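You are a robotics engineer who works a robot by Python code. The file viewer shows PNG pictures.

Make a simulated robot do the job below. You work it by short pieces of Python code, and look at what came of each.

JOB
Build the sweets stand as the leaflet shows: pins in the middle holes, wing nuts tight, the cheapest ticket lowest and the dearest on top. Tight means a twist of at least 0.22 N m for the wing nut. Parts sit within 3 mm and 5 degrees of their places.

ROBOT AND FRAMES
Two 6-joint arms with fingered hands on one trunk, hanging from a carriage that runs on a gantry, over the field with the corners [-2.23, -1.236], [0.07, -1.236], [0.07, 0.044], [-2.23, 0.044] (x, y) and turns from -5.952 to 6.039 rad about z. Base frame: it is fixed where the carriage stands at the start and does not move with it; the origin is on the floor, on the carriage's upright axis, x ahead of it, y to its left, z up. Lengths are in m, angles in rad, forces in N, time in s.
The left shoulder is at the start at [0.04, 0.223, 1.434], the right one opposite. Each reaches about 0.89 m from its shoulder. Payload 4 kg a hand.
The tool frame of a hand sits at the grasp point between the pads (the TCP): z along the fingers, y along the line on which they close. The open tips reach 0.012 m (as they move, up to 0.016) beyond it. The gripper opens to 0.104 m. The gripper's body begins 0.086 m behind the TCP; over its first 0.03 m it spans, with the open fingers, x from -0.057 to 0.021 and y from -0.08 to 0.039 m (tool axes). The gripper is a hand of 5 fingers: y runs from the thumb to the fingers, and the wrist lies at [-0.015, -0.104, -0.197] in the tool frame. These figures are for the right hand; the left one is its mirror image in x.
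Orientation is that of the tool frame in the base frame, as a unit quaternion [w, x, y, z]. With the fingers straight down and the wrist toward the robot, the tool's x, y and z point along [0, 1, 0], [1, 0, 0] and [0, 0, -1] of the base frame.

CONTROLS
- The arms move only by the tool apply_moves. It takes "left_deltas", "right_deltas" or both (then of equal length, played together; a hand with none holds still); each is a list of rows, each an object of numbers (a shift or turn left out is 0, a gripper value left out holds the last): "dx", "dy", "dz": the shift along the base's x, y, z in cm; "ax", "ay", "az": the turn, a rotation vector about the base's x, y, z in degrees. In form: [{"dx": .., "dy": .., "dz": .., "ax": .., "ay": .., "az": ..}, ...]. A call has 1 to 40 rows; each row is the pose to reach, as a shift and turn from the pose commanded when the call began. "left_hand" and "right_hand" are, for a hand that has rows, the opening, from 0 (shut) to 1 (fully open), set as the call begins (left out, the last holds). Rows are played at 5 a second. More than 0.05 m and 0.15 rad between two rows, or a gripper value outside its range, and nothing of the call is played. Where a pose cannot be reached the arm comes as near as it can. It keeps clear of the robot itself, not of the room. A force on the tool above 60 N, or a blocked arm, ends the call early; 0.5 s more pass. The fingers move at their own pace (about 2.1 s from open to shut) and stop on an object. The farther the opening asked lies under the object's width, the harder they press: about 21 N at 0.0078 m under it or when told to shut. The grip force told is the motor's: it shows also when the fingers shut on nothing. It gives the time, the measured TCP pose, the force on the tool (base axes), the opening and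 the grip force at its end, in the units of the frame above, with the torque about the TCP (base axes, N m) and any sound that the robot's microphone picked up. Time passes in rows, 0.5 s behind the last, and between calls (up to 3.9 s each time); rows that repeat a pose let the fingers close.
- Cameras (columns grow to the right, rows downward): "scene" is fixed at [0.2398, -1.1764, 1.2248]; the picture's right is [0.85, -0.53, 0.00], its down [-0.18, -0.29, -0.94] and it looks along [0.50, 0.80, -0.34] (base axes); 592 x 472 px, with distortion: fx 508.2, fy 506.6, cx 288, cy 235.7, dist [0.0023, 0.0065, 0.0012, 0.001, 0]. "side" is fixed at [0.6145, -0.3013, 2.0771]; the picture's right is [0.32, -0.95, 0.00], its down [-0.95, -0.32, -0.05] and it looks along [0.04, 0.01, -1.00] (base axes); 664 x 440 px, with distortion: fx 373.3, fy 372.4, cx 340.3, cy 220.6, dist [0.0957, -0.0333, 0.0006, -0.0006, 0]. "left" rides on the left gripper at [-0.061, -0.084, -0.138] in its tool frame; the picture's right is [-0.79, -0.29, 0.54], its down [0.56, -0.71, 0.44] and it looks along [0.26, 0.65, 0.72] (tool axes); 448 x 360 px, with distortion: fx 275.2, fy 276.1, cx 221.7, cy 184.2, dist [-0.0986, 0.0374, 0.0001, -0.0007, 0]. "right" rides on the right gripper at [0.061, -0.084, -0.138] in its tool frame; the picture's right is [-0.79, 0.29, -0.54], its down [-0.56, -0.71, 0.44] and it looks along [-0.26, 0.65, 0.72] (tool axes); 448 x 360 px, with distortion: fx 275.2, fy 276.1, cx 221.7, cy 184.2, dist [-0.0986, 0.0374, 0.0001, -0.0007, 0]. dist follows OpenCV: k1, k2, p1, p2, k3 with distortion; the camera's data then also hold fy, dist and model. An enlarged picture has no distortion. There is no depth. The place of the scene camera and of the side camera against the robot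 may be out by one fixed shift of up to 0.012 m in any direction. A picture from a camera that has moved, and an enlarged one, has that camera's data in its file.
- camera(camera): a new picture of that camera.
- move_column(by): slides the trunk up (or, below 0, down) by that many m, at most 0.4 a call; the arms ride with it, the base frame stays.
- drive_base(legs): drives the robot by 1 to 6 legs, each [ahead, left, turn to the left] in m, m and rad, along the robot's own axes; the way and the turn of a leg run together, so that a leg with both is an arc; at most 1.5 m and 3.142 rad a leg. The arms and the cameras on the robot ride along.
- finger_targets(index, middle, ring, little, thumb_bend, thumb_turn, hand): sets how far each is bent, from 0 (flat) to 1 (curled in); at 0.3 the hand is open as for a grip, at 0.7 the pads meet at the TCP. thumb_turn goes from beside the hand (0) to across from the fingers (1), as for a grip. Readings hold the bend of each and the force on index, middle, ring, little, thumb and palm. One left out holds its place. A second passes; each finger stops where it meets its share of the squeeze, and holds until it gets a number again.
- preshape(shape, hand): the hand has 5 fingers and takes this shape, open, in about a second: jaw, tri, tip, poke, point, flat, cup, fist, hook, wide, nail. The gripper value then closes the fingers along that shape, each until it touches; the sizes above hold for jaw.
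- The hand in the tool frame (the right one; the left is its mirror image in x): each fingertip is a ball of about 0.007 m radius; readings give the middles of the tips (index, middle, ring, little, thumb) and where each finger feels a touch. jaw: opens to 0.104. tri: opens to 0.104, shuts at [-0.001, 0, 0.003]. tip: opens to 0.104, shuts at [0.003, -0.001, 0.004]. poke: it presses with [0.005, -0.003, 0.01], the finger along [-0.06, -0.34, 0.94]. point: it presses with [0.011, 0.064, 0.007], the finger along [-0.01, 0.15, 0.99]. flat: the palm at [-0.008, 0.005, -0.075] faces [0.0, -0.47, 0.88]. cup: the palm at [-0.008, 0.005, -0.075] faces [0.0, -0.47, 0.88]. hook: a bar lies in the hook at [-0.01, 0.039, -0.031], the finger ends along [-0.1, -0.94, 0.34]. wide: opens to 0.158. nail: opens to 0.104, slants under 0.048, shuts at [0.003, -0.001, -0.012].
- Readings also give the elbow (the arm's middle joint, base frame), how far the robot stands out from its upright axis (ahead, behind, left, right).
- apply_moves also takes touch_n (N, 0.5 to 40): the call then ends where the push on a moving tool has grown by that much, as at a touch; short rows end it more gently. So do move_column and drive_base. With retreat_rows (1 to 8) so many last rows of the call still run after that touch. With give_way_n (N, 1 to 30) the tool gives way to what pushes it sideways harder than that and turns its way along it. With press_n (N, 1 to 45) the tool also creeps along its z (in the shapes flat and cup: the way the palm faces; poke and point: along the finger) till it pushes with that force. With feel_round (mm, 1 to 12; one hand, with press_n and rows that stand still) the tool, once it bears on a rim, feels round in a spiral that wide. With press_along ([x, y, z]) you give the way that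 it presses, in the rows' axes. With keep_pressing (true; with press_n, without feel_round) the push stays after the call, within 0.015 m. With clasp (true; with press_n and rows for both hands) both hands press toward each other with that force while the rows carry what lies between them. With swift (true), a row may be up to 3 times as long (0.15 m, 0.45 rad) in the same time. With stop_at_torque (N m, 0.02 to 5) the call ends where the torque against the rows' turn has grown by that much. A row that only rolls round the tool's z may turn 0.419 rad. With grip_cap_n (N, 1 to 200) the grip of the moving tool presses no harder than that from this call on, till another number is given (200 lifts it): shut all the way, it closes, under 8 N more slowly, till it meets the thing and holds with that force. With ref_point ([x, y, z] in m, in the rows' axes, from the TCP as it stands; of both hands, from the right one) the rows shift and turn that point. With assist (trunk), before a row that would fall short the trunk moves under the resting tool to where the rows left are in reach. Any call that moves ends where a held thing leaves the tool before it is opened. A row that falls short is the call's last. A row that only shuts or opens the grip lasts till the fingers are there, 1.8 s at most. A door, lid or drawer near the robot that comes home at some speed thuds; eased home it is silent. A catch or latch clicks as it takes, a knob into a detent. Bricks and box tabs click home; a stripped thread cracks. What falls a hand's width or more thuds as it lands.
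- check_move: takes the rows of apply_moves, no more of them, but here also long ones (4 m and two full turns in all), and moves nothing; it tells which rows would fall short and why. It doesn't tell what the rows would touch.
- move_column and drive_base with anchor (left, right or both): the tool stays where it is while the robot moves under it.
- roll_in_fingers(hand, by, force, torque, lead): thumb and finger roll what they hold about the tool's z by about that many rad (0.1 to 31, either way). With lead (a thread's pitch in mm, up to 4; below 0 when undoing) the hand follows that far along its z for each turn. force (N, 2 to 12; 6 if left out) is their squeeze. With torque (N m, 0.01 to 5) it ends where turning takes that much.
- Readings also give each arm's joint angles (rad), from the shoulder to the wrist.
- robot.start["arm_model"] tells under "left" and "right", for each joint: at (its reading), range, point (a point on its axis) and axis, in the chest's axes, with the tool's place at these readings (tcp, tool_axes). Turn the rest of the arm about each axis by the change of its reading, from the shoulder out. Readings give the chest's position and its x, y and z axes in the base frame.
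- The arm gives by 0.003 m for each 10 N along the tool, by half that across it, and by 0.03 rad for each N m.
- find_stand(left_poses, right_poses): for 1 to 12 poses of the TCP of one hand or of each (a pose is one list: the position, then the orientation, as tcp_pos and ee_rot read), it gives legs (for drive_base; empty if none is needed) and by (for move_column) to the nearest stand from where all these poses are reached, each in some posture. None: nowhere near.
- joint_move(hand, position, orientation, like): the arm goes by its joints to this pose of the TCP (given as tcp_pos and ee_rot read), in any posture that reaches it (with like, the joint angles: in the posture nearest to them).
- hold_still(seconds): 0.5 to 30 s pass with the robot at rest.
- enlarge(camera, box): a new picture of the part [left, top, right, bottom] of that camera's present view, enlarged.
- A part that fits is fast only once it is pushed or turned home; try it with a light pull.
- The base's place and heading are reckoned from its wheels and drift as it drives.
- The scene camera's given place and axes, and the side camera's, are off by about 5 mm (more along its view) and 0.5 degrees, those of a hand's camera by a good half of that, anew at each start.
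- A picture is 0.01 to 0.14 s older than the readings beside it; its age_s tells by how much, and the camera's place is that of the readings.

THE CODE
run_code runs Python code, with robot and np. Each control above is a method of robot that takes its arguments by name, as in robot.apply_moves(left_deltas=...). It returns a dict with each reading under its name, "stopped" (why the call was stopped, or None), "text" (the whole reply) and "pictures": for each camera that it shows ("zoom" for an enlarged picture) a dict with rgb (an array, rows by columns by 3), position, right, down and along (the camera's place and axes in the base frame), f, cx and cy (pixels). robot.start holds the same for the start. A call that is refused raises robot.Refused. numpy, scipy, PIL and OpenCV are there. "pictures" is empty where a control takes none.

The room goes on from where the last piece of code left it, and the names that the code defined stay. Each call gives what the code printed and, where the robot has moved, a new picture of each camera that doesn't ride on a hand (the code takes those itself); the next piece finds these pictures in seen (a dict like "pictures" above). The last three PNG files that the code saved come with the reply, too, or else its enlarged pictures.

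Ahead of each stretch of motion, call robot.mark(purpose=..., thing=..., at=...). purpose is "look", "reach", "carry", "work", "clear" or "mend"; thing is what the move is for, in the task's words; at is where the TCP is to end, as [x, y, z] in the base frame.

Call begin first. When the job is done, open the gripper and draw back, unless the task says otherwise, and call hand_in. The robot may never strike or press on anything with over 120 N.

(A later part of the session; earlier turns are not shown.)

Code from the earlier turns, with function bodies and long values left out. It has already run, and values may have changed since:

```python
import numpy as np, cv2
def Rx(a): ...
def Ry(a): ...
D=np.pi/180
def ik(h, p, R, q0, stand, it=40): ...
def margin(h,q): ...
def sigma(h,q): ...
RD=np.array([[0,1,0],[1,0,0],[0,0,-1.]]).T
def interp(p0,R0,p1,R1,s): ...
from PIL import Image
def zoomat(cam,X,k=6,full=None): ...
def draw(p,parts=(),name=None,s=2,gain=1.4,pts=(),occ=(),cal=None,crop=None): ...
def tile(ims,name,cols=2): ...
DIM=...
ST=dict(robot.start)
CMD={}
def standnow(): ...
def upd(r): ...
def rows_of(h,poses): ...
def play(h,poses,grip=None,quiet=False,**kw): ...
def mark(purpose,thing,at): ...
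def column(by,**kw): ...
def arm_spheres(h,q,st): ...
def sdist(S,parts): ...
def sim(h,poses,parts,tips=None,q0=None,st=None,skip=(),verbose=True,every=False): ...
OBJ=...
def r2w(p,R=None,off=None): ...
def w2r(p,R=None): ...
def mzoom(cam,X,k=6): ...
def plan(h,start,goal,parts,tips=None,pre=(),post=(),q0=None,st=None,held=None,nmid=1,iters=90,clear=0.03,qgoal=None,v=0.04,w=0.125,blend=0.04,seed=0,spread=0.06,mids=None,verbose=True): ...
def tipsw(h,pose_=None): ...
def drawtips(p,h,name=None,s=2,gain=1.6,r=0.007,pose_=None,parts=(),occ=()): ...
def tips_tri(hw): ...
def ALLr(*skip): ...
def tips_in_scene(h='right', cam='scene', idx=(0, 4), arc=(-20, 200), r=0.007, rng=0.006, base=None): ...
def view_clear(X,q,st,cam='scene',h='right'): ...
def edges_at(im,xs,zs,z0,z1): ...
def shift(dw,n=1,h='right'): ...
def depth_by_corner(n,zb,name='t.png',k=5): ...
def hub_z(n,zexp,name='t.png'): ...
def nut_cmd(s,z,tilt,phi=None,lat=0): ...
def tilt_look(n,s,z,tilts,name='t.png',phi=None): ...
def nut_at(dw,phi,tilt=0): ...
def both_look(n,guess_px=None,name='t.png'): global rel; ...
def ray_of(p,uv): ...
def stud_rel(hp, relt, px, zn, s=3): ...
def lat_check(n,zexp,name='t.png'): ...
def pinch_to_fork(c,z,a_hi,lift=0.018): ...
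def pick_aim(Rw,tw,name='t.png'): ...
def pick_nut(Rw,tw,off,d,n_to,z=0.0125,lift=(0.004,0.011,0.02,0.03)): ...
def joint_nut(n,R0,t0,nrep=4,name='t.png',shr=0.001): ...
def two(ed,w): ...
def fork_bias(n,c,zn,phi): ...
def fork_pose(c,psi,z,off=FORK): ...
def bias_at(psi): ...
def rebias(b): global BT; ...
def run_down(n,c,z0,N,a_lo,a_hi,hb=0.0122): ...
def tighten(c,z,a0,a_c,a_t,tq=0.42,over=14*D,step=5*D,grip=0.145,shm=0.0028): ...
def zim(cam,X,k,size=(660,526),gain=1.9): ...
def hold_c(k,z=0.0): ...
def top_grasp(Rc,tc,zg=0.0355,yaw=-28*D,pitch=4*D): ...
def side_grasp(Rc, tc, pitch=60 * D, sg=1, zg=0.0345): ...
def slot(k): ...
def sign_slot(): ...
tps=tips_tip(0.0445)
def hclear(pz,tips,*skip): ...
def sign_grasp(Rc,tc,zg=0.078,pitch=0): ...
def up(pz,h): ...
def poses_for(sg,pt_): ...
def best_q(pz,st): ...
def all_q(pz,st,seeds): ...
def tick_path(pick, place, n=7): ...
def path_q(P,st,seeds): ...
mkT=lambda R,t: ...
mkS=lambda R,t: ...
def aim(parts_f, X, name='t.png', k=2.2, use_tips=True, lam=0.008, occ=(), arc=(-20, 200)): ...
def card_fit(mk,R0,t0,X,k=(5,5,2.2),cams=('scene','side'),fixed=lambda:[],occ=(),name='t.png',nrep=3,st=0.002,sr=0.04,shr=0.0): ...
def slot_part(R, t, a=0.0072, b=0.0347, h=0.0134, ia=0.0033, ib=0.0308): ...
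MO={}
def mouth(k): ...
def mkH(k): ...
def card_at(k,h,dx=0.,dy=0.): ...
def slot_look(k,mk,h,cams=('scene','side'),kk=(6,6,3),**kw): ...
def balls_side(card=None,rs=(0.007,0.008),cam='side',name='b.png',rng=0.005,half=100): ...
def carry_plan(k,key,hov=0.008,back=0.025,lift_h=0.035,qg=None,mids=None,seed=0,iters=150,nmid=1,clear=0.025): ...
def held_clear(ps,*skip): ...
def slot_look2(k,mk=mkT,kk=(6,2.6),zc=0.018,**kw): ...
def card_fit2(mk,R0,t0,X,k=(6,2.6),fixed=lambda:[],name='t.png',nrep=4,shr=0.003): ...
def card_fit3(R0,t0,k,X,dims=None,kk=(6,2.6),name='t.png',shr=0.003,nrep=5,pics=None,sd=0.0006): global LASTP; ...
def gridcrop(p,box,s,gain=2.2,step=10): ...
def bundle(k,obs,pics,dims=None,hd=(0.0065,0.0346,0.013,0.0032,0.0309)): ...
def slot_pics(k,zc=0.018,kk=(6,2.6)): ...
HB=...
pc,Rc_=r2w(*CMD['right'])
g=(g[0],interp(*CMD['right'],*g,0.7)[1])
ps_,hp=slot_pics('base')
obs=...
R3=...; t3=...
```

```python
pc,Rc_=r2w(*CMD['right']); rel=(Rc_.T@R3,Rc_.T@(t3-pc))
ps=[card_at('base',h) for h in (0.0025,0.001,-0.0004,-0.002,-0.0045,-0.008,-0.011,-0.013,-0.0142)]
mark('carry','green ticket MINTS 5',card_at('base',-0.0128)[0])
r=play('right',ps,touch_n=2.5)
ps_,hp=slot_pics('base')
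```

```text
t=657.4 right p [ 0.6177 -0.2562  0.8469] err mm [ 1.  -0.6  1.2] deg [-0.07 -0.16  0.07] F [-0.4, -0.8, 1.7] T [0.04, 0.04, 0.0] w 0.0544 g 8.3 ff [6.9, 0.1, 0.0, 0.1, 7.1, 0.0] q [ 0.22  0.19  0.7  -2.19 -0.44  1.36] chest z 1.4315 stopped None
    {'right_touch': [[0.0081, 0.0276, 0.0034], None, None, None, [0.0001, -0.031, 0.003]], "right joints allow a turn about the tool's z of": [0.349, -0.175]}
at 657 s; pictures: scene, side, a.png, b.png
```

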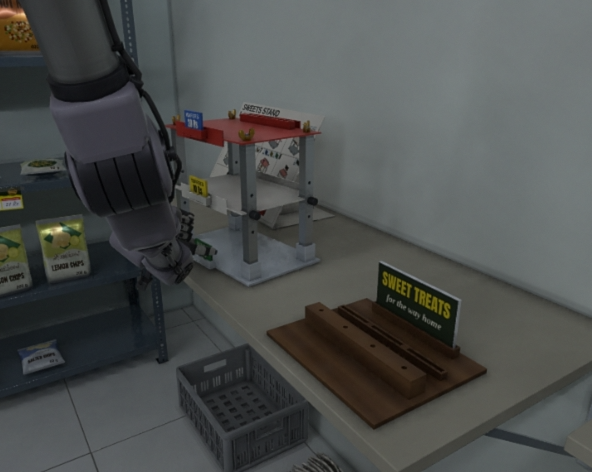

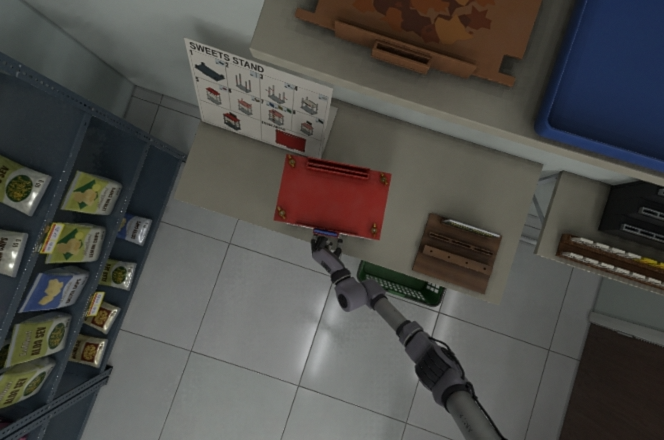

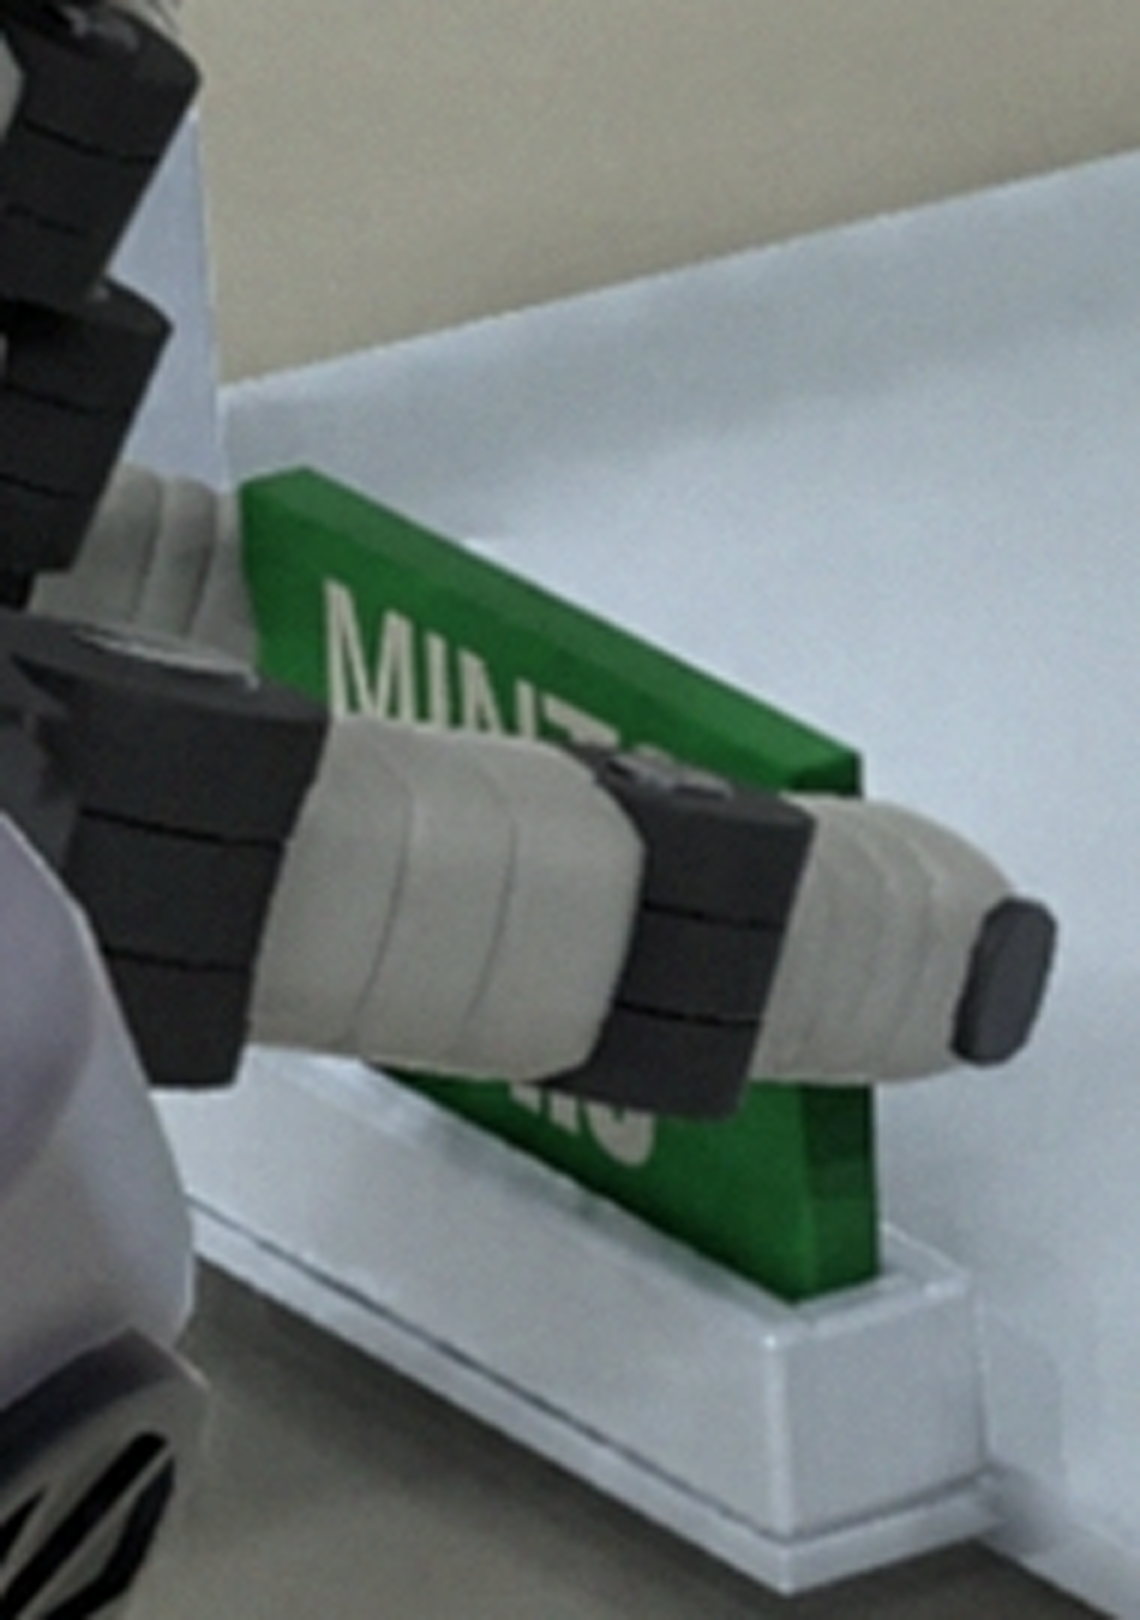

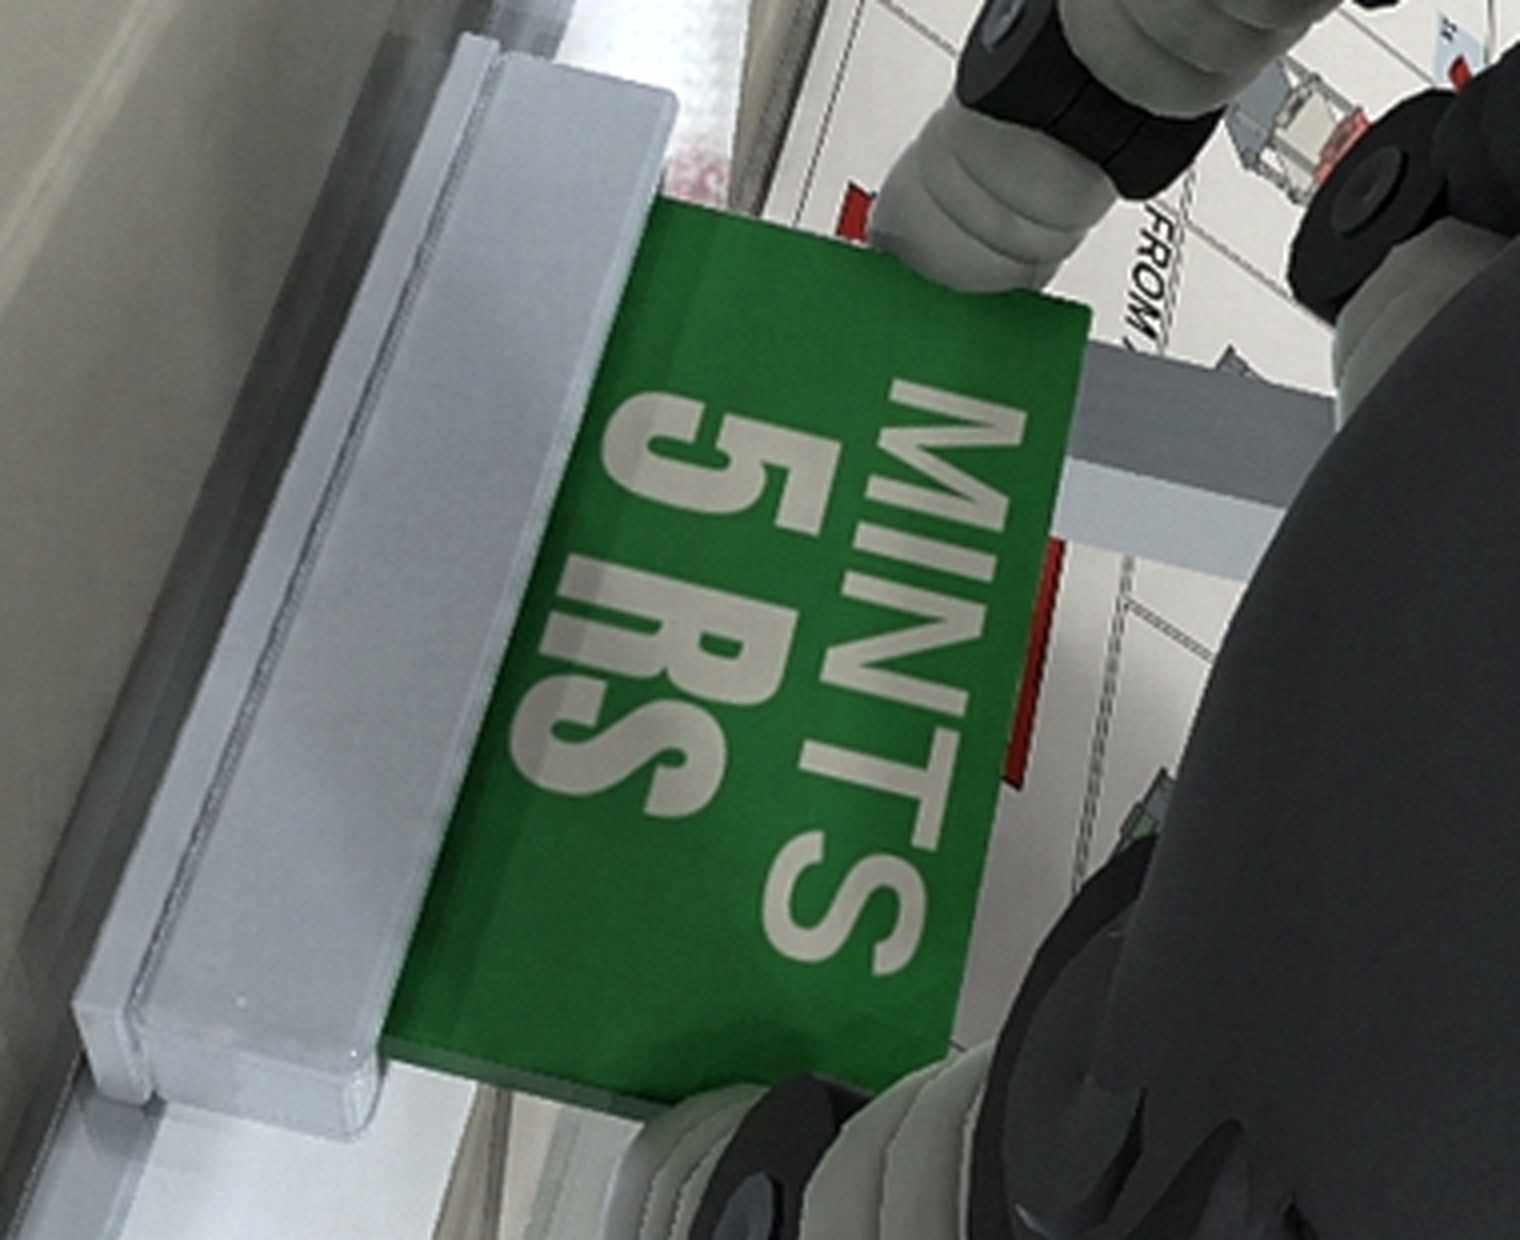

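```python
Rs,m=mouth('base'); OBJ['tGr']=mkT(Rs,m+[0,0,-0.0126]); st=standnow()
print(DIM['gw'],DIM['gt'],DIM['gh'],MO['sign'][:2])
Sp=sign_grasp(OBJ['sign'].R,OBJ['sign'].t); Rm,mm=mouth('sign'); Ss=sign_grasp(Rm,mm+[0,0,-0.0175]); Sh=sign_grasp(Rm,mm+[0,0,0.02])
for nm,pz,q0 in (('pick',Sp,[-0.85,1.05,1.55,0.1,-0.76,2.0]),('pre',up(Sp,0.03),[-0.85,1.05,1.55,0.1,-0.76,2.0]),('place',Ss,[0.92,0.38,0.9,-0.27,-1.45,0.9]),('hover',Sh,[0.92,0.38,0.9,-0.27,-1.45,0.9])):
    q,e=ik('right',*w2r(*pz),np.array(q0),st,40); print(nm,pz[0].round(3),q.round(2),round(e,5),round(sigma('right',q),3),round(margin('right',q),2),hclear(pz,tips_tri(0.02),'sign'),sdist(arm_spheres('right',q,st),ALLr('sign')),round(view_clear(pz[0]-[0,0,0.06],q,st),3))
Spre=up(Sp,0.033); qS,e=ik('right',*w2r(*Spre),np.array([-0.85,1.05,1.55,0.1,-0.76,2.0]),st,40)
pc,Rc_=r2w(*CMD['right']); bk=-Rs[:,0]
out=[w2r(pc+bk*a+[0,0,b],Rc_) for a,b in ((0,0),(0.0005,0),(0.005,0.001),(0.016,0.003))]
a=w2r(pc+bk*0.035+[0,-0.005,0.006],Rc_)
ps,q=plan('right',out[-1],w2r(*Spre),ALLr(),tps,pre=[a],post=[w2r(Spre[0]+[-0.015,0.02,0.02],Spre[1])],qgoal=qS,iters=200,nmid=1,clear=0.025)
ps=out+ps; print(np.array([p for p,R in ps]).round(3)); sim('right',ps[4:],ALLr(),tps)
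print(robot.check_move(right_deltas=rows_of('right',ps))['text'][:300])
```

```text
0.08 0.003 0.0903 (array([[ 0.9913, -0.1314,  0.    ],
       [ 0.1314,  0.9913,  0.    ],
       [ 0.    ,  0.    ,  1.    ]]), array([ 0.7888, -0.2376,  1.0885]))
pick [ 0.783 -0.689  0.888] [-0.85  1.04  1.55  0.09 -0.77  2.02] 3e-05 0.059 0.3 (0.0533, 'rack', 'tip') (0.1753, 'rack', 'forearm') 0.107
pre [ 0.783 -0.689  0.918] [-1.15  1.37  1.63  0.06 -0.71  2.49] 0.01642 0.005 0.0 (0.0829, 'rack', 'tip') (0.2006, 'upper', 'upper') 0.115
place [ 0.789 -0.237  1.153] [ 0.91  0.38  0.92 -0.27 -1.46  0.88] 4e-05 0.079 0.55 (0.0544, 'red', 'tip') (0.1397, 'tB', 'forearm') 0.121
hover [ 0.789 -0.237  1.19 ] [ 0.96  0.38  0.95 -0.27 -1.53  0.85] 3e-05 0.08 0.48 (0.0914, 'red', 'tip') (0.1548, 'upper', 'wrist') 0.115
NO PATH
Traceback (most recent call last):
  File "code297", line 11, in <module>
    ps=out+ps; print(np.array([p for p,R in ps]).round(3)); sim('right',ps[4:],ALLr(),tps)
       ~~~^~~
TypeError: can only concatenate list (not "NoneType") to list
at 657 s; pictures: none, as the robot has not moved
```

```python
def sign_grasp2(Rc,tc,roll=0,zg=0.077):
    R=Rc@Rx(roll)@RD; return tc+Rc@np.array([0,0,zg])-R@np.array([-0.001,-0.0005,0.0035]),R
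def qual(pz,s,q0):
    q,e=ik('right',*w2r(*pz),np.array(q0),s,40); return (-1 if e>1e-3 else round(min(sigma('right',q),margin('right',q)/3),3)),q
for dz in (0,0.04,0.07,0.10):
    s=(st[0],st[1],st[2],st[3]+dz)
    for roll in (-25,-15,0,15,25):
        P=sign_grasp2(OBJ['sign'].R,OBJ['sign'].t,roll*D); S=sign_grasp2(Rm,mm+[0,0,-0.0175],roll*D)
        a=[qual(up(P,h),s,[-0.7,0.9,1.4,0.1,-0.8,1.8]) for h in (0,0.03,0.06)]; b=[qual(up(S,h),s,[0.92,0.38,0.9,-0.27,-1.45,0.9]) for h in (0,0.05)]
        print(dz,roll,[x[0] for x in a],[x[0] for x in b],a[1][1].round(2),b[0][1].round(2))
```

```text
0 -25 [np.float64(0.085), np.float64(0.068), np.float64(0.044)] [-1, -1] [-0.52  0.91  1.57  0.15 -1.35  1.44] [ 1.38  0.27  0.03 -0.73 -1.29  0.95]
0 -15 [np.float64(0.076), np.float64(0.05), -1] [np.float64(0.04), np.float64(0.046)] [-0.74  1.07  1.65  0.24 -1.13  1.73] [ 1.13  0.3   0.49 -0.53 -1.41  0.85]
0 0 [np.float64(0.06), -1, -1] [np.float64(0.079), np.float64(0.081)] [-1.15  1.4   1.63  0.04 -0.7   2.54] [ 0.91  0.38  0.92 -0.27 -1.46  0.89]
0 15 [np.float64(0.038), -1, -1] [np.float64(0.099), np.float64(0.098)] [-1.15  1.27  1.5  -0.46 -0.51  3.  ] [ 0.73  0.47  1.2  -0.03 -1.4   1.03]
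0 25 [-1, -1, -1] [np.float64(0.106), np.float64(0.102)] [-1.15  1.34  1.37 -0.92 -0.48  3.  ] [ 0.61  0.54  1.33  0.11 -1.3   1.15]
0.04 -25 [np.float64(0.096), np.float64(0.089), np.float64(0.074)] [-1, -1] [-0.4   0.77  1.41  0.03 -1.27  1.35] [ 1.37  0.26  0.03 -0.75 -1.16  1.04]
0.04 -15 [np.float64(0.097), np.float64(0.083), np.float64(0.06)] [np.float64(0.028), np.float64(0.042)] [-0.56  0.87  1.49  0.12 -1.1   1.56] [ 1.12  0.29  0.37 -0.54 -1.3   0.92]
0.04 0 [np.float64(0.082), np.float64(0.069), np.float64(0.032)] [np.float64(0.074), np.float64(0.079)] [-0.78  0.98  1.51  0.08 -0.77  1.94] [ 0.87  0.37  0.87 -0.28 -1.37  0.93]
0.04 15 [np.float64(0.041), np.float64(0.04), np.float64(0.0)] [np.float64(0.098), np.float64(0.099)] [-0.9   1.    1.39 -0.3  -0.41  2.51] [ 0.69  0.46  1.14 -0.04 -1.3   1.06]
0.04 25 [-1, -1, -1] [np.float64(0.108), np.float64(0.105)] [-0.92  1.04  1.19 -1.14 -0.22  3.  ] [ 0.57  0.52  1.27  0.09 -1.2   1.17]
0.07 -25 [np.float64(0.094), np.float64(0.096), np.float64(0.089)] [-1, -1] [-0.32  0.69  1.27 -0.05 -1.2   1.31] [ 1.27  0.26  0.03 -0.72 -1.17  1.03]
0.07 -15 [np.float64(0.103), np.float64(0.097), np.float64(0.083)] [np.float64(0.004), np.float64(0.035)] [-0.46  0.77  1.36  0.04 -1.04  1.49] [ 1.2   0.29  0.12 -0.6  -1.15  1.02]
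0.07 0 [np.float64(0.081), np.float64(0.082), np.float64(0.069)] [np.float64(0.069), np.float64(0.077)] [-0.65  0.85  1.39  0.03 -0.74  1.81] [ 0.85  0.36  0.8  -0.29 -1.3   0.96]
0.07 15 [np.float64(0.034), np.float64(0.041), np.float64(0.04)] [np.float64(0.096), np.float64(0.099)] [-0.75  0.87  1.28 -0.27 -0.37  2.3 ] [ 0.66  0.44  1.09 -0.06 -1.23  1.08]
0.07 25 [-1, -1, -1] [np.float64(0.108), np.float64(0.107)] [-0.78  0.95  1.06 -1.36 -0.14  3.  ] [ 0.55  0.5   1.21  0.07 -1.12  1.18]
0.1 -25 [np.float64(0.083), np.float64(0.094), np.float64(0.096)] [-1, -1] [-0.24  0.62  1.12 -0.13 -1.11  1.3 ] [ 1.18  0.25  0.03 -0.7  -1.17  1.02]
0.1 -15 [np.float64(0.096), np.float64(0.103), np.float64(0.097)] [-1, np.float64(0.023)] [-0.37  0.68  1.22 -0.03 -0.97  1.45] [ 1.16  0.29  0.09 -0.61 -1.09  1.06]
0.1 0 [np.float64(0.073), np.float64(0.081), np.float64(0.082)] [np.float64(0.062), np.float64(0.073)] [-0.53  0.75  1.26 -0.02 -0.68  1.72] [ 0.84  0.35  0.72 -0.3  -1.21  1.  ]
0.1 15 [np.float64(0.022), np.float64(0.034), np.float64(0.041)] [np.float64(0.092), np.float64(0.098)] [-0.62  0.77  1.14 -0.29 -0.31  2.19] [ 0.65  0.43  1.02 -0.07 -1.15  1.1 ]
0.1 25 [-1, -1, -1] [np.float64(0.105), np.float64(0.108)] [-0.66  0.93  0.94 -1.77 -0.07  3.  ] [ 0.53  0.48  1.14  0.05 -1.04  1.19]
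at 657 s; pictures: none, as the robot has not moved
```

```python
DZ=0.075; st=standnow(); st2=(st[0],st[1],st[2],st[3]+DZ)
Sp=sign_grasp2(OBJ['sign'].R,OBJ['sign'].t,0); Spre=up(Sp,0.028); print(qual(Spre,st2,[-0.65,0.85,1.39,0.03,-0.74,1.81])); qS=qual(Spre,st2,[-0.65,0.85,1.39,0.03,-0.74,1.81])[1]
pc,Rc_=r2w(*CMD['right']); bk=-Rs[:,0]
out=[w2r(pc+bk*a+[0,c,b],Rc_) for a,b,c in ((0,0,0),(0.0005,0,0),(0.005,0.001,0),(0.016,0.003,0),(0.033,0.006,-0.004),(0.046,0.009,-0.016),(0.052,0.01,-0.026))]
s1=sim('right',out[3:],ALLr(),tps); q1=s1['q'] if s1 else None
for dz in (0.02,0.04,0.06,0.075): print(dz,hclear(up(r2w(*out[-1]),dz),tips_tri(0.059)))
tt=tips_tri(0.059)
ps,q=plan('right',up(out[-1],DZ),w2r(*Spre),ALLr(),tt,post=[w2r(Spre[0]+[-0.012,0.015,0.02],Spre[1])],q0=q1,st=st2,qgoal=qS,iters=200,nmid=1,clear=0.025)
print(np.array([p for p,R in ps]).round(3))
print(robot.check_move(right_deltas=rows_of('right',out))['text'][:100])
```

```text
(np.float64(0.083), array([-0.6198,  0.8255,  1.3643,  0.0238, -0.7246,  1.7817]))
{'n': 4, 'err': np.float64(0.0), 'margin': np.float64(0.51), 'sigma': np.float64(0.048), 'dq': np.float64(0.09), 'clear': (0, 0.0145, 'tGr', 'tip'), 'q': array([ 0.04,  0.11,  0.96, -2.01, -0.47,  1.12])}
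0.02 (0.0508, 'tGr', 'tip')
0.04 (0.0433, 'white', 'tip')
0.06 (0.0336, 'white', 'tip')
0.075 (0.0317, 'white', 'tip')
plan cost 0.94 rows 19 qual 0.052 dq 0.16 tight 3 (0.02380806191806424, 'white', 'tip') min 0.0238 q [-0.62  0.83  1.36  0.02 -0.72  1.78] mid [array([ 0.565, -0.439,  0.91 ])]
[[ 0.565 -0.295  0.93 ]
 [ 0.565 -0.308  0.928]
 [ 0.565 -0.326  0.926]
 [ 0.565 -0.343  0.923]
 [ 0.565 -0.36   0.921]
 [ 0.565 -0.378  0.918]
 [ 0.565 -0.395  0.916]
 [ 0.565 -0.412  0.914]
 [ 0.567 -0.431  0.912]
 [ 0.58  -0.455  0.912]
 [ 0.604 -0.483  0.915]
 [ 0.629 -0.512  0.918]
 [ 0.654 -0.541  0.921]
 [ 0.679 -0.569  0.924]
 [ 0.704 -0.598  0.927]
 [ 0.729 -0.626  0.93 ]
 [ 0.754 -0.655  0.932]
 [ 0.772 -0.676  0.925]
 [ 0.779 -0.684  0.915]]
every row is in reach
right fingertips at the last pose, as now bent (base frame): [[0.563, -0.254,
at 657 s; pictures: scene, side
```

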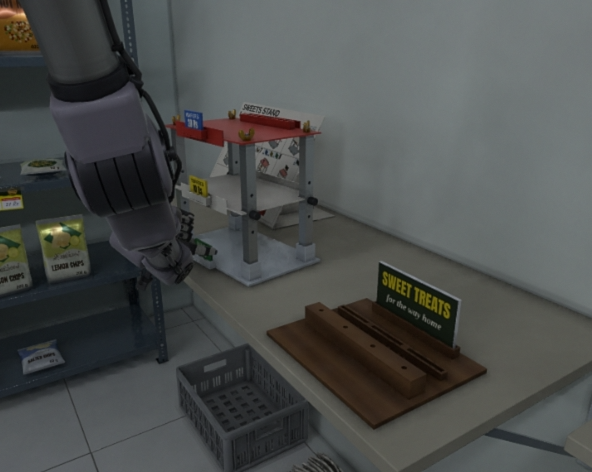

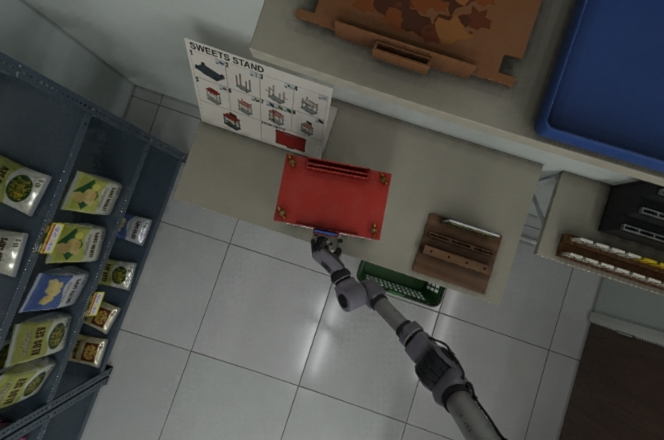

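```python
mark('clear','green ticket MINTS 5',out[-1][0])
r=play('right',out,grip=0.72)
assert r['stopped'] is None
mark('reach','sign SWEET TREATS',w2r(*Sp)[0])
column(DZ)
r=upd(robot.preshape(shape='tri',hand='right')); print(ST['right_shape'],ST['right_fingertips'])
ps,q=plan('right',CMD['right'],w2r(*Spre),ALLr(),tt,post=[w2r(Spre[0]+[-0.012,0.015,0.02],Spre[1])],qgoal=qS,iters=200,nmid=1,clear=0.025)
print(np.array([p for p,R in ps]).round(3)); sim('right',ps,ALLr(),tips_tri(0.022))
print(robot.check_move(right_deltas=rows_of('right',ps))['text'][:100])
```

```text
t=660.3 right p [ 0.5658 -0.2892  0.8538] err mm [ 0.7 -0.8 -1.9] deg [-0.35 -0.08  0.31] F [-0.4, 0.1, -0.1] T [-0.02, 0.0, 0.0] w 0.0748 g 0.0 ff [0.0, 0.0, 0.0, 0.0, 0.0, 0.1] q [ 0.04  0.11  0.96 -2.01 -0.47  1.12] chest z 1.4314 stopped None
    {"right joints allow a turn about the tool's z of": [0.873, -0.175]}
stand [ 0.067  -0.6908  1.2958  1.5057] None
tri [[0.0104, 0.058, 0.0026], [-0.0104, 0.0544, 0.004], [-0.026, -0.0076, -0.0555], [-0.0414, -0.0105, -0.0617], [-0.0001, -0.0585, 0.0024]]
plan cost 0.92 rows 18 qual 0.053 dq 0.15 tight 3 (0.02525741046295927, 'white', 'tip') min 0.0241 q [-0.63  0.83  1.37  0.02 -0.72  1.8 ] mid [array([ 0.599, -0.483,  0.922])]
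[[ 0.568 -0.305  0.928]
 [ 0.573 -0.333  0.927]
 [ 0.579 -0.37   0.926]
 [ 0.586 -0.408  0.925]
 [ 0.592 -0.445  0.923]
 [ 0.601 -0.477  0.923]
 [ 0.614 -0.5    0.923]
 [ 0.63  -0.518  0.924]
 [ 0.645 -0.535  0.926]
 [ 0.661 -0.553  0.927]
 [ 0.677 -0.57   0.928]
 [ 0.693 -0.588  0.929]
 [ 0.709 -0.605  0.931]
 [ 0.725 -0.623  0.932]
 [ 0.74  -0.64   0.933]
 [ 0.757 -0.658  0.934]
 [ 0.772 -0.676  0.925]
 [ 0.779 -0.684  0.915]]
{'n': 18, 'err': np.float64(0.0), 'margin': np.float64(0.49), 'sigma': np.float64(0.053), 'dq': np.float64(0.15), 'clear': (17, 0.0171, 'sign', 'tip'), 'q': array([-0.63,  0.83,  1.37,  0.02, -0.72,  1.8 ])}
every row is in reach
right fingertips at the last pose, as now bent (base frame): [[0.836, -0.672,
at 665 s; pictures: scene, side
```

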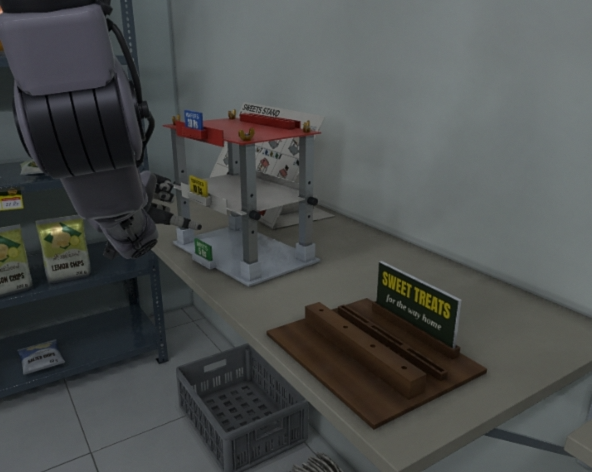

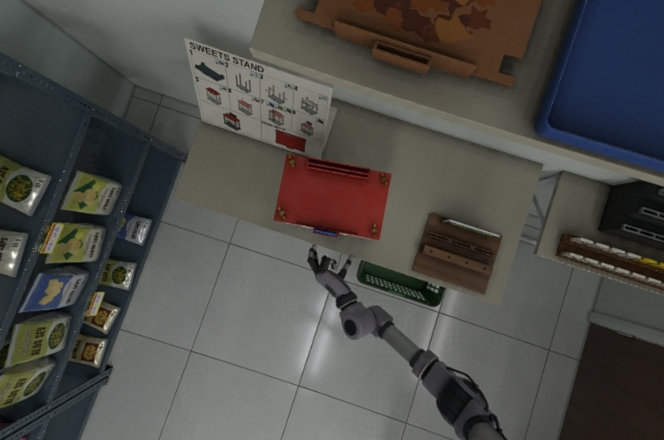

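```python
Sg=(Sp[0]+[-0.001,0,0],Sp[1])
ps2=ps[:-1]+[w2r(Sg[0]+[-0.001,0.002,0.026],Sg[1]),w2r(Sg[0]+[0,0,0.013],Sg[1]),w2r(Sg[0]+[0,0,0.004],Sg[1]),w2r(*Sg)]
sim('right',ps2,ALLr(),tips_tri(0.0225))
assert 'every row' in robot.check_move(right_deltas=rows_of('right',ps2))['text']
mark('reach','sign SWEET TREATS',ps2[-1][0])
r=play('right',ps2,grip=0.3); print(ST['right_fingertips'])
XS=OBJ['sign'].t+[0,0,0.07]
OFF=aim(lambda:[OBJ['sign'],OBJ['rack']],XS,k=1.3)
d,v,p=tips_in_scene(idx=(0,1,4)); print(d*1000)
```

```text
{'n': 21, 'err': np.float64(0.0), 'margin': np.float64(0.49), 'sigma': np.float64(0.053), 'dq': np.float64(0.15), 'clear': (18, 0.012, 'sign', 'tip'), 'q': array([-0.53,  0.74,  1.25, -0.03, -0.67,  1.72])}
t=671.3 right p [ 0.7765 -0.6838  0.8871] err mm [-1.3  0.4  0.1] deg [ 0.08  0.03 -0.15] F [0.3, -0.6, -0.2] T [0.02, 0.0, 0.03] w 0.0323 g 0.2 ff [0.1, 0.1, 0.0, 0.0, 0.0, 0.0] q [-0.52  0.74  1.25 -0.03 -0.67  1.72] chest z 1.5057 stopped None
    {"right joints allow a turn about the tool's z of": [1.745, -0.524]}
[[0.0085, 0.0231, 0.0045], [-0.0105, 0.0216, 0.004], [-0.0252, -0.0082, -0.0557], [-0.0414, -0.0105, -0.0617], [0.0003, -0.0234, 0.0031]]
110 true-cmd [-3.49  2.93  3.68] [ 0.01 -0.1  -0.31]
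110 true-cmd [-3.52  2.92  3.71] [ 0.02 -0.1  -0.3 ]
110 true-cmd [-3.5   2.93  3.7 ] [ 0.   -0.09 -0.3 ]
tips [(np.float64(1.4), np.float64(-5.0), np.float64(3.25)), (np.float64(2.4), np.float64(-5.4), np.float64(3.11)), (np.float64(-0.2), np.float64(0.6), np.float64(3.34))] joint 1.8 -5.2
[2.8577 0.1369 4.7005]
at 671 s; pictures: scene, side, t.png
```

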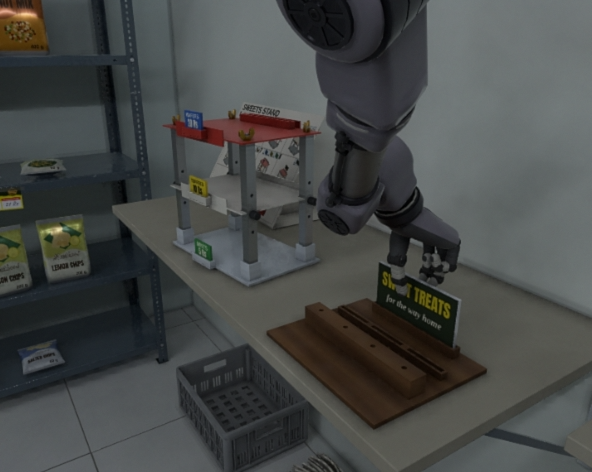

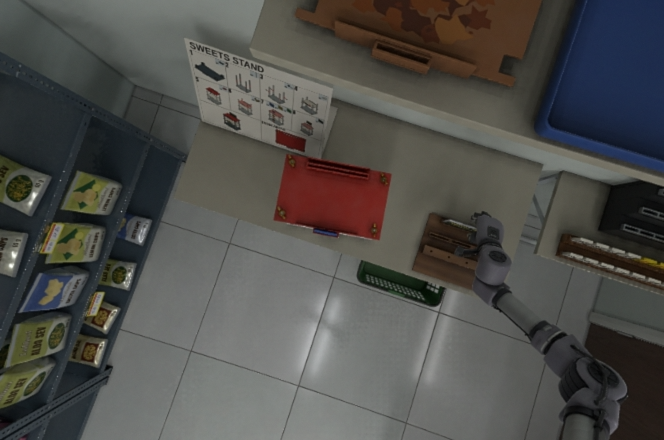

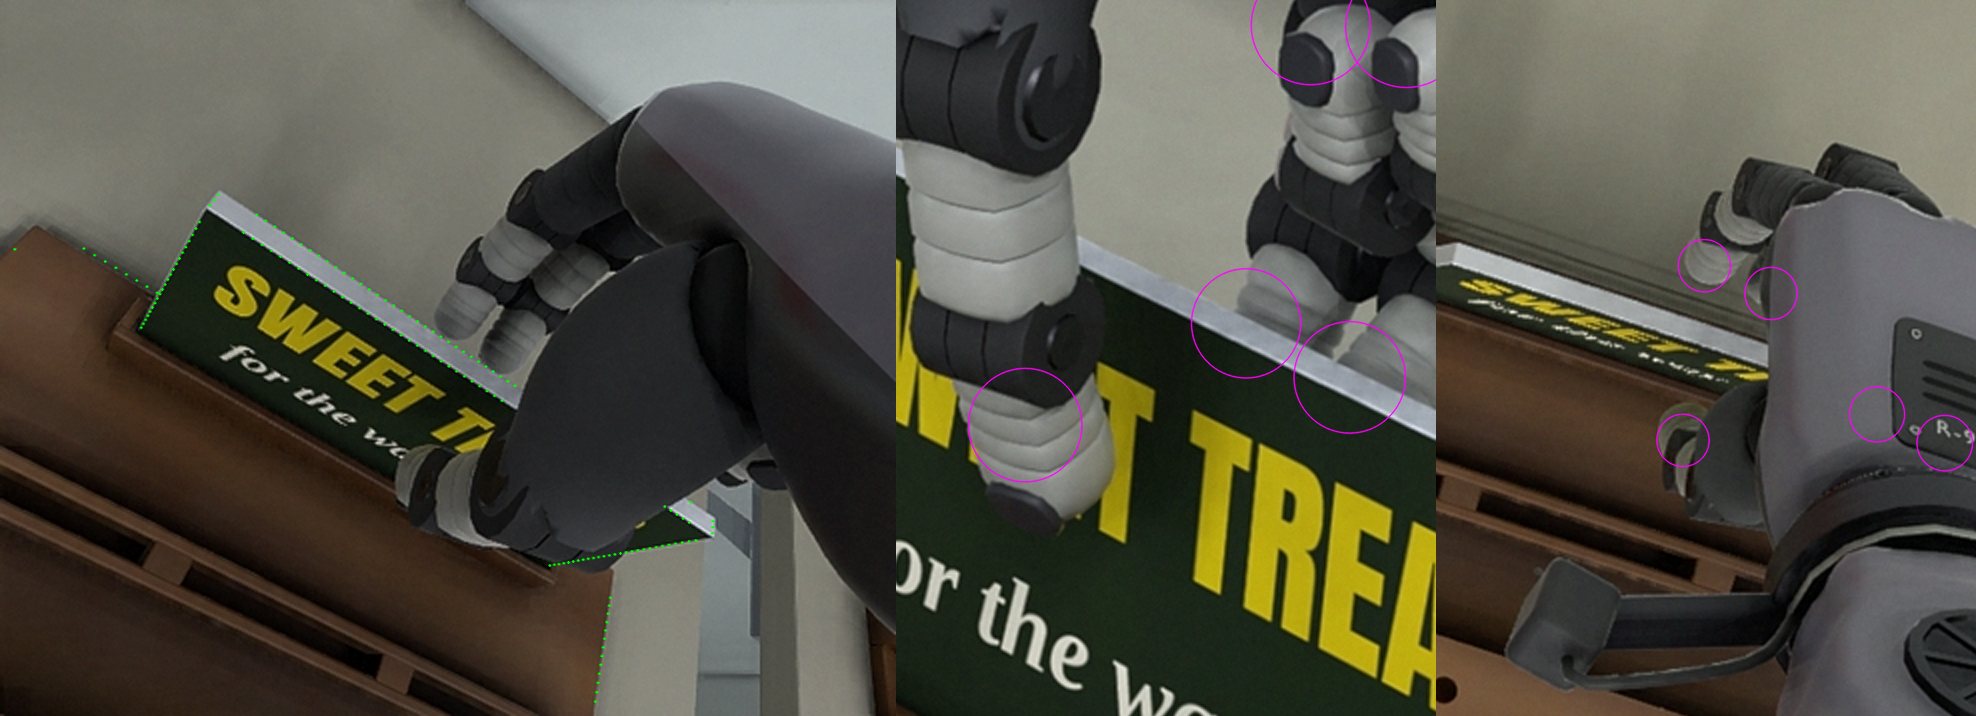

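```python
T=tipsw('right',CMD['right']); print(((T-OBJ['sign'].t)@OBJ['sign'].R*1000).round(1))
ims=[]
for cam in ('scene','side'):
    p=zoomat(cam,T[[0,1,4]].mean(0),6); im=drawtips(p,'right',s=3,gain=2,pose_=CMD['right']); h,w=im.shape[:2]; ims.append(im[h//2-400:h//2+400,w//2-480:w//2+480])
Image.fromarray(np.hstack(ims)).save('t.png')
```

```text
[[ 22.6   9.5  76. ]
 [ 21.1  -9.5  76.5]
 [ -8.7 -24.2 136.2]
 [-11.  -40.4 142.2]
 [-23.9   1.3  77.4]]
at 671 s; pictures: t.png
```

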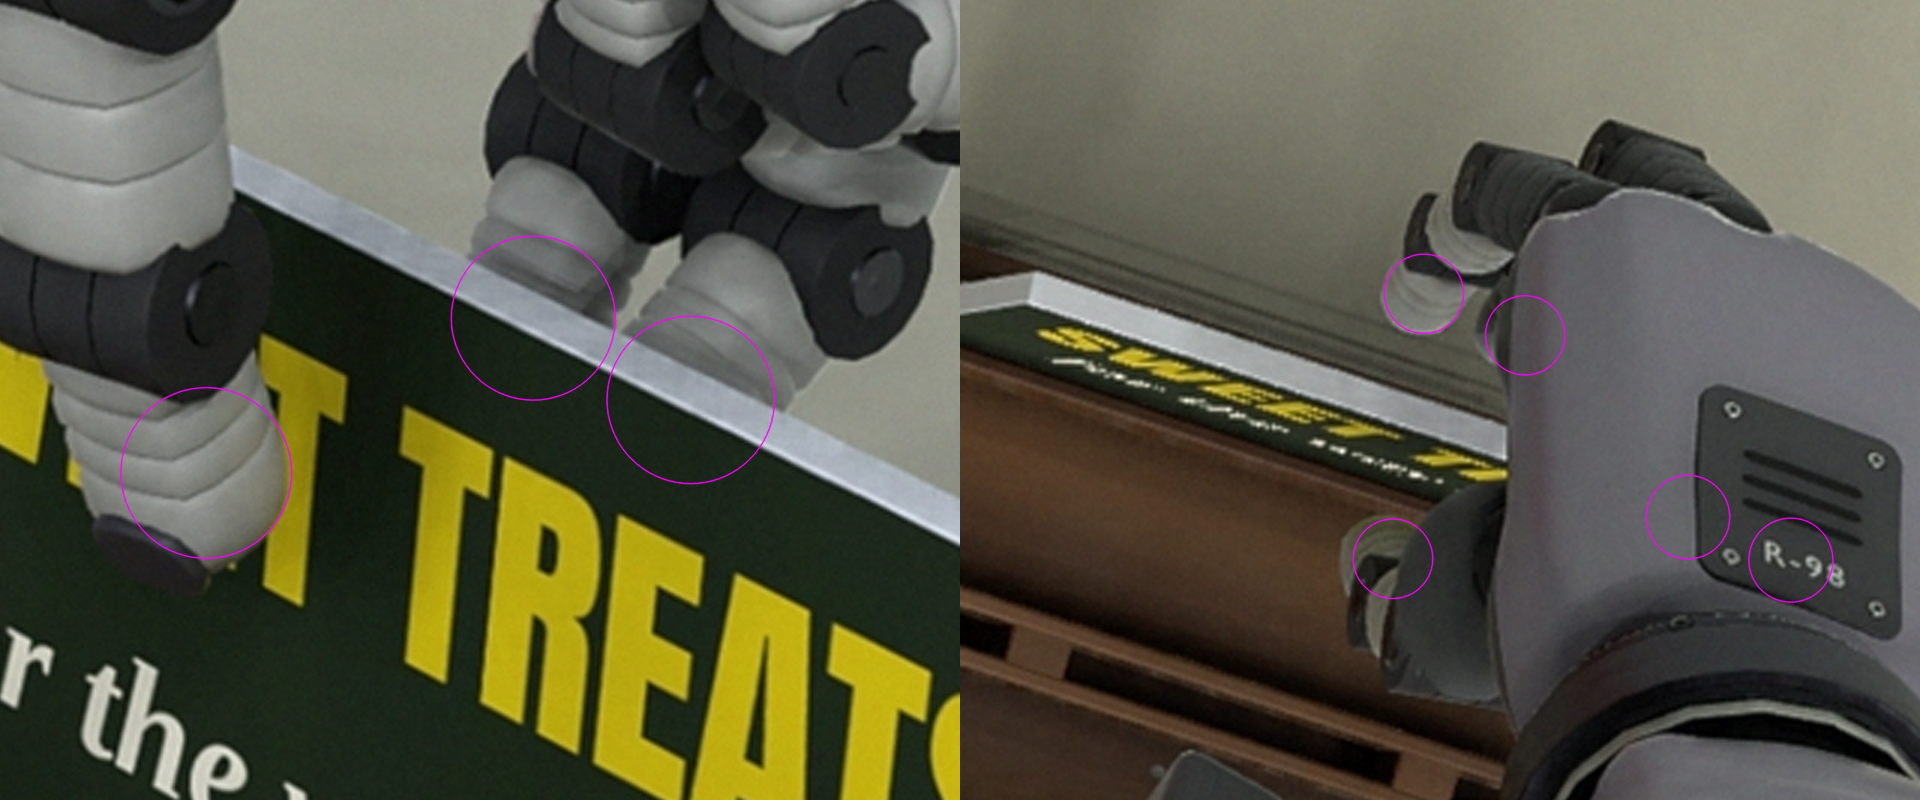

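```python
ps=shift([0.0009,-0.0005,0.0])*4
mark('reach','sign SWEET TREATS',ps[-1][0])
r=play('right',ps,grip=0.0,grip_cap_n=13); print(ST['right_fingertips'])
pics=[mzoom('scene',OBJ['sign'].t+[0,0,0.05],3.2),mzoom('side',OBJ['sign'].t+[0,0,0.05],6)]
tile([cv2.resize(draw(p,[OBJ['sign']],None,s=2,gain=1.8),(990,780),interpolation=cv2.INTER_AREA) for p in pics],'t.png',cols=2)
```

```text
t=672.5 right p [ 0.778  -0.6818  0.8866] err mm [-0.7  2.9 -0.4] deg [ 0.16 -0.05 -0.15] F [0.6, -0.2, 0.0] T [0.0, 0.01, 0.03] w 0.0061 g 0.1 ff [0.0, 0.9, 0.0, 0.0, 0.8, 0.0] q [-0.52  0.74  1.24 -0.03 -0.67  1.72] chest z 1.5057 stopped None
    {'left_mean force': [0.23, -0.22, -0.19], 'right_mean force': [-0.19, 0.01, 0.15], 'right_touch': [None, [-0.0106, -0.0008, 0.0041], None, None, [-0.0002, -0.0057, 0.0027]], "right joints allow a turn about the tool's z of": [1.571, -0.524]}
[[0.0055, 0.0087, 0.0037], [-0.0102, 0.0061, 0.005], [-0.0252, -0.0082, -0.0557], [-0.0414, -0.0105, -0.0617], [-0.0001, -0.0142, 0.0039]]
at 672 s; pictures: scene, side, t.png
```

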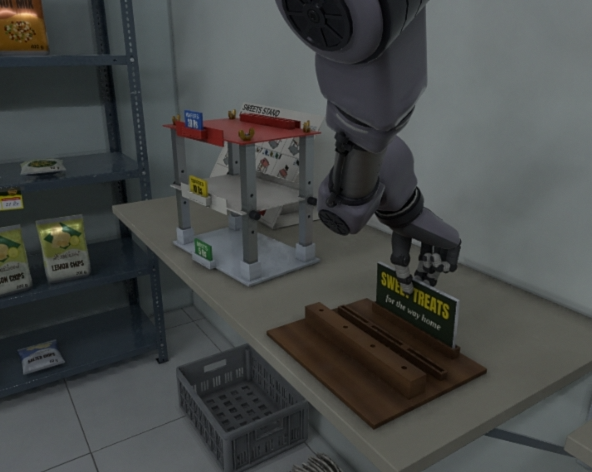

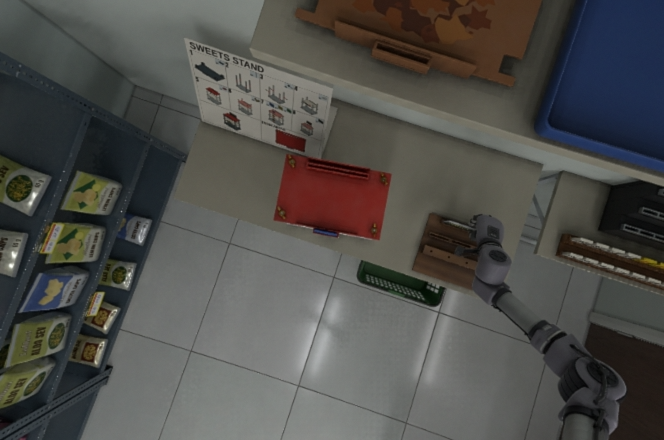

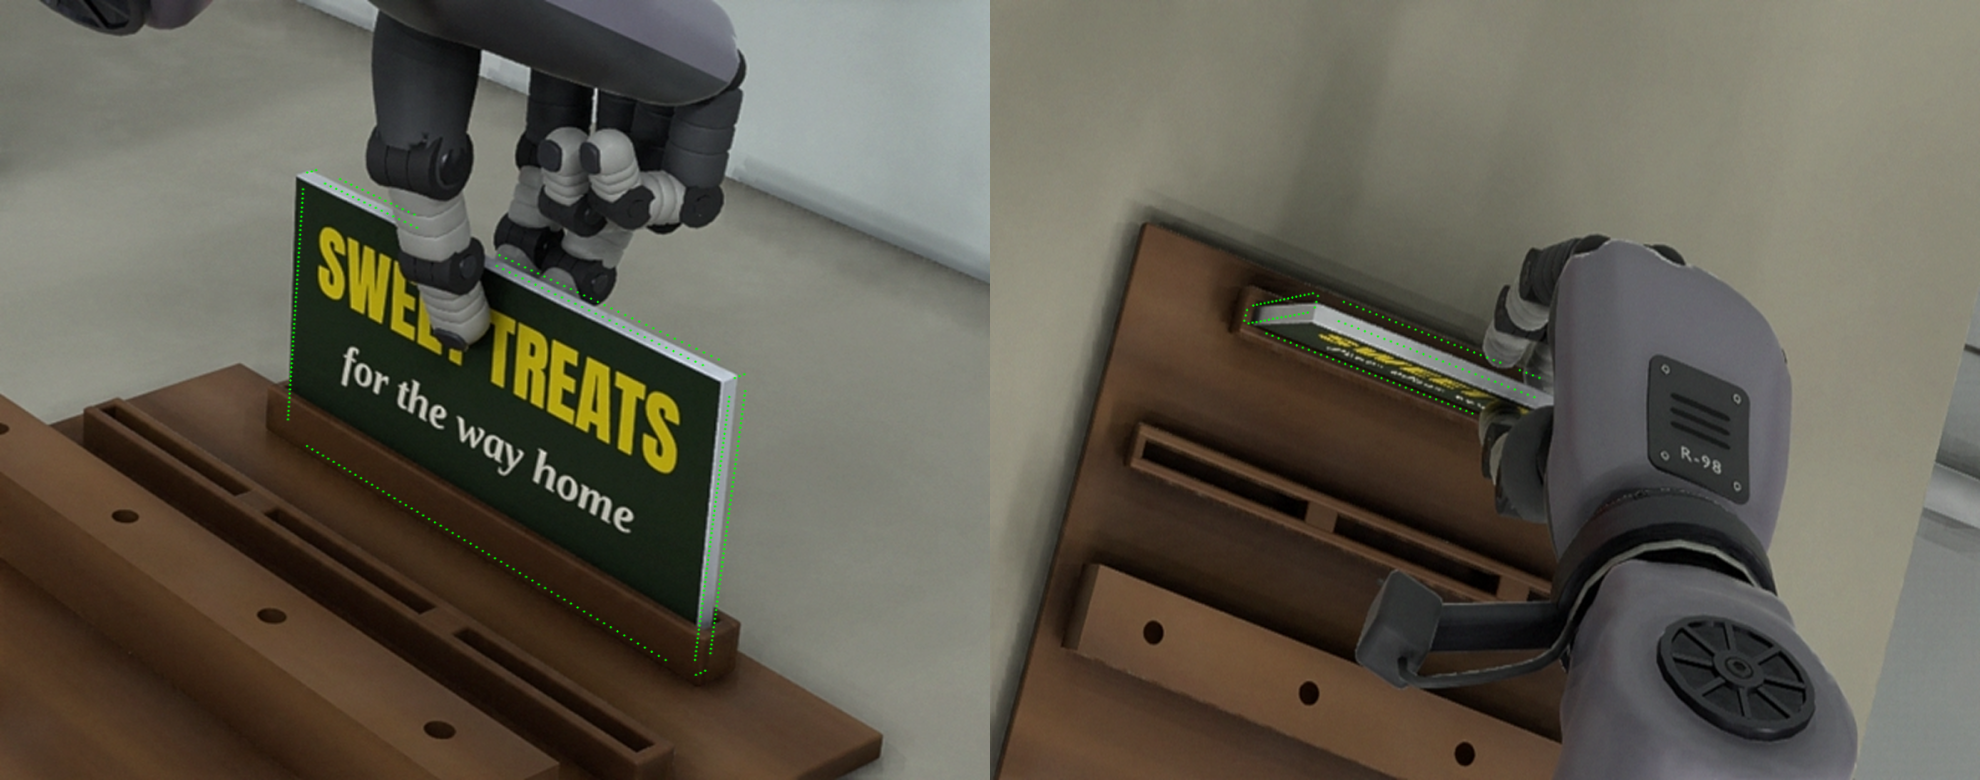

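```python
r=upd(robot.hold_still(seconds=0.5)); print({k:ST[k] for k in ('right_width','right_grip_force','right_finger forces','right_fingertips','right_touch','right_force')})
XS=OBJ['sign'].t+[0,0,0.05]
Rg,tg=card_fit(mkS,OBJ['sign'].R@Ry(-1.5*D),OBJ['sign'].t,XS,k=(3.2,6,1.3),fixed=lambda:[],occ=[OBJ['rack']],st=0.001,sr=0.02)
```

```text
{'right_width': 0.0033, 'right_grip_force': 12.8, 'right_finger forces': [2.8, 5.0, 0.0, 0.0, 7.5, 0.0], 'right_fingertips': [[0.0058, 0.0049, 0.0025], [-0.0102, 0.0049, 0.0042], [-0.0266, -0.0068, -0.0563], [-0.0426, -0.0106, -0.0628], [0.0003, -0.0115, 0.0021]], 'right_touch': [[0.0064, 0.0001, 0.0043], [-0.0102, -0.0002, 0.0041], None, None, [-0.0003, -0.0061, 0.0022]], 'right_force': [0.4, 0.3, 0.2]}
378 [ 0.7817 -0.6906  0.8068] [-0.24 -0.5   0.28] [-0.09 -1.85 -0.43] hand [-3.5  3.3  3.8]
378 [ 0.7817 -0.6905  0.8068] [-0.23 -0.49  0.28] [-0.09 -1.85 -0.43] hand [-3.5  3.3  3.8]
378 [ 0.7817 -0.6906  0.8068] [-0.24 -0.5   0.28] [-0.09 -1.85 -0.43] hand [-3.6  3.3  3.8]
at 673 s; pictures: scene, side, t.png
```

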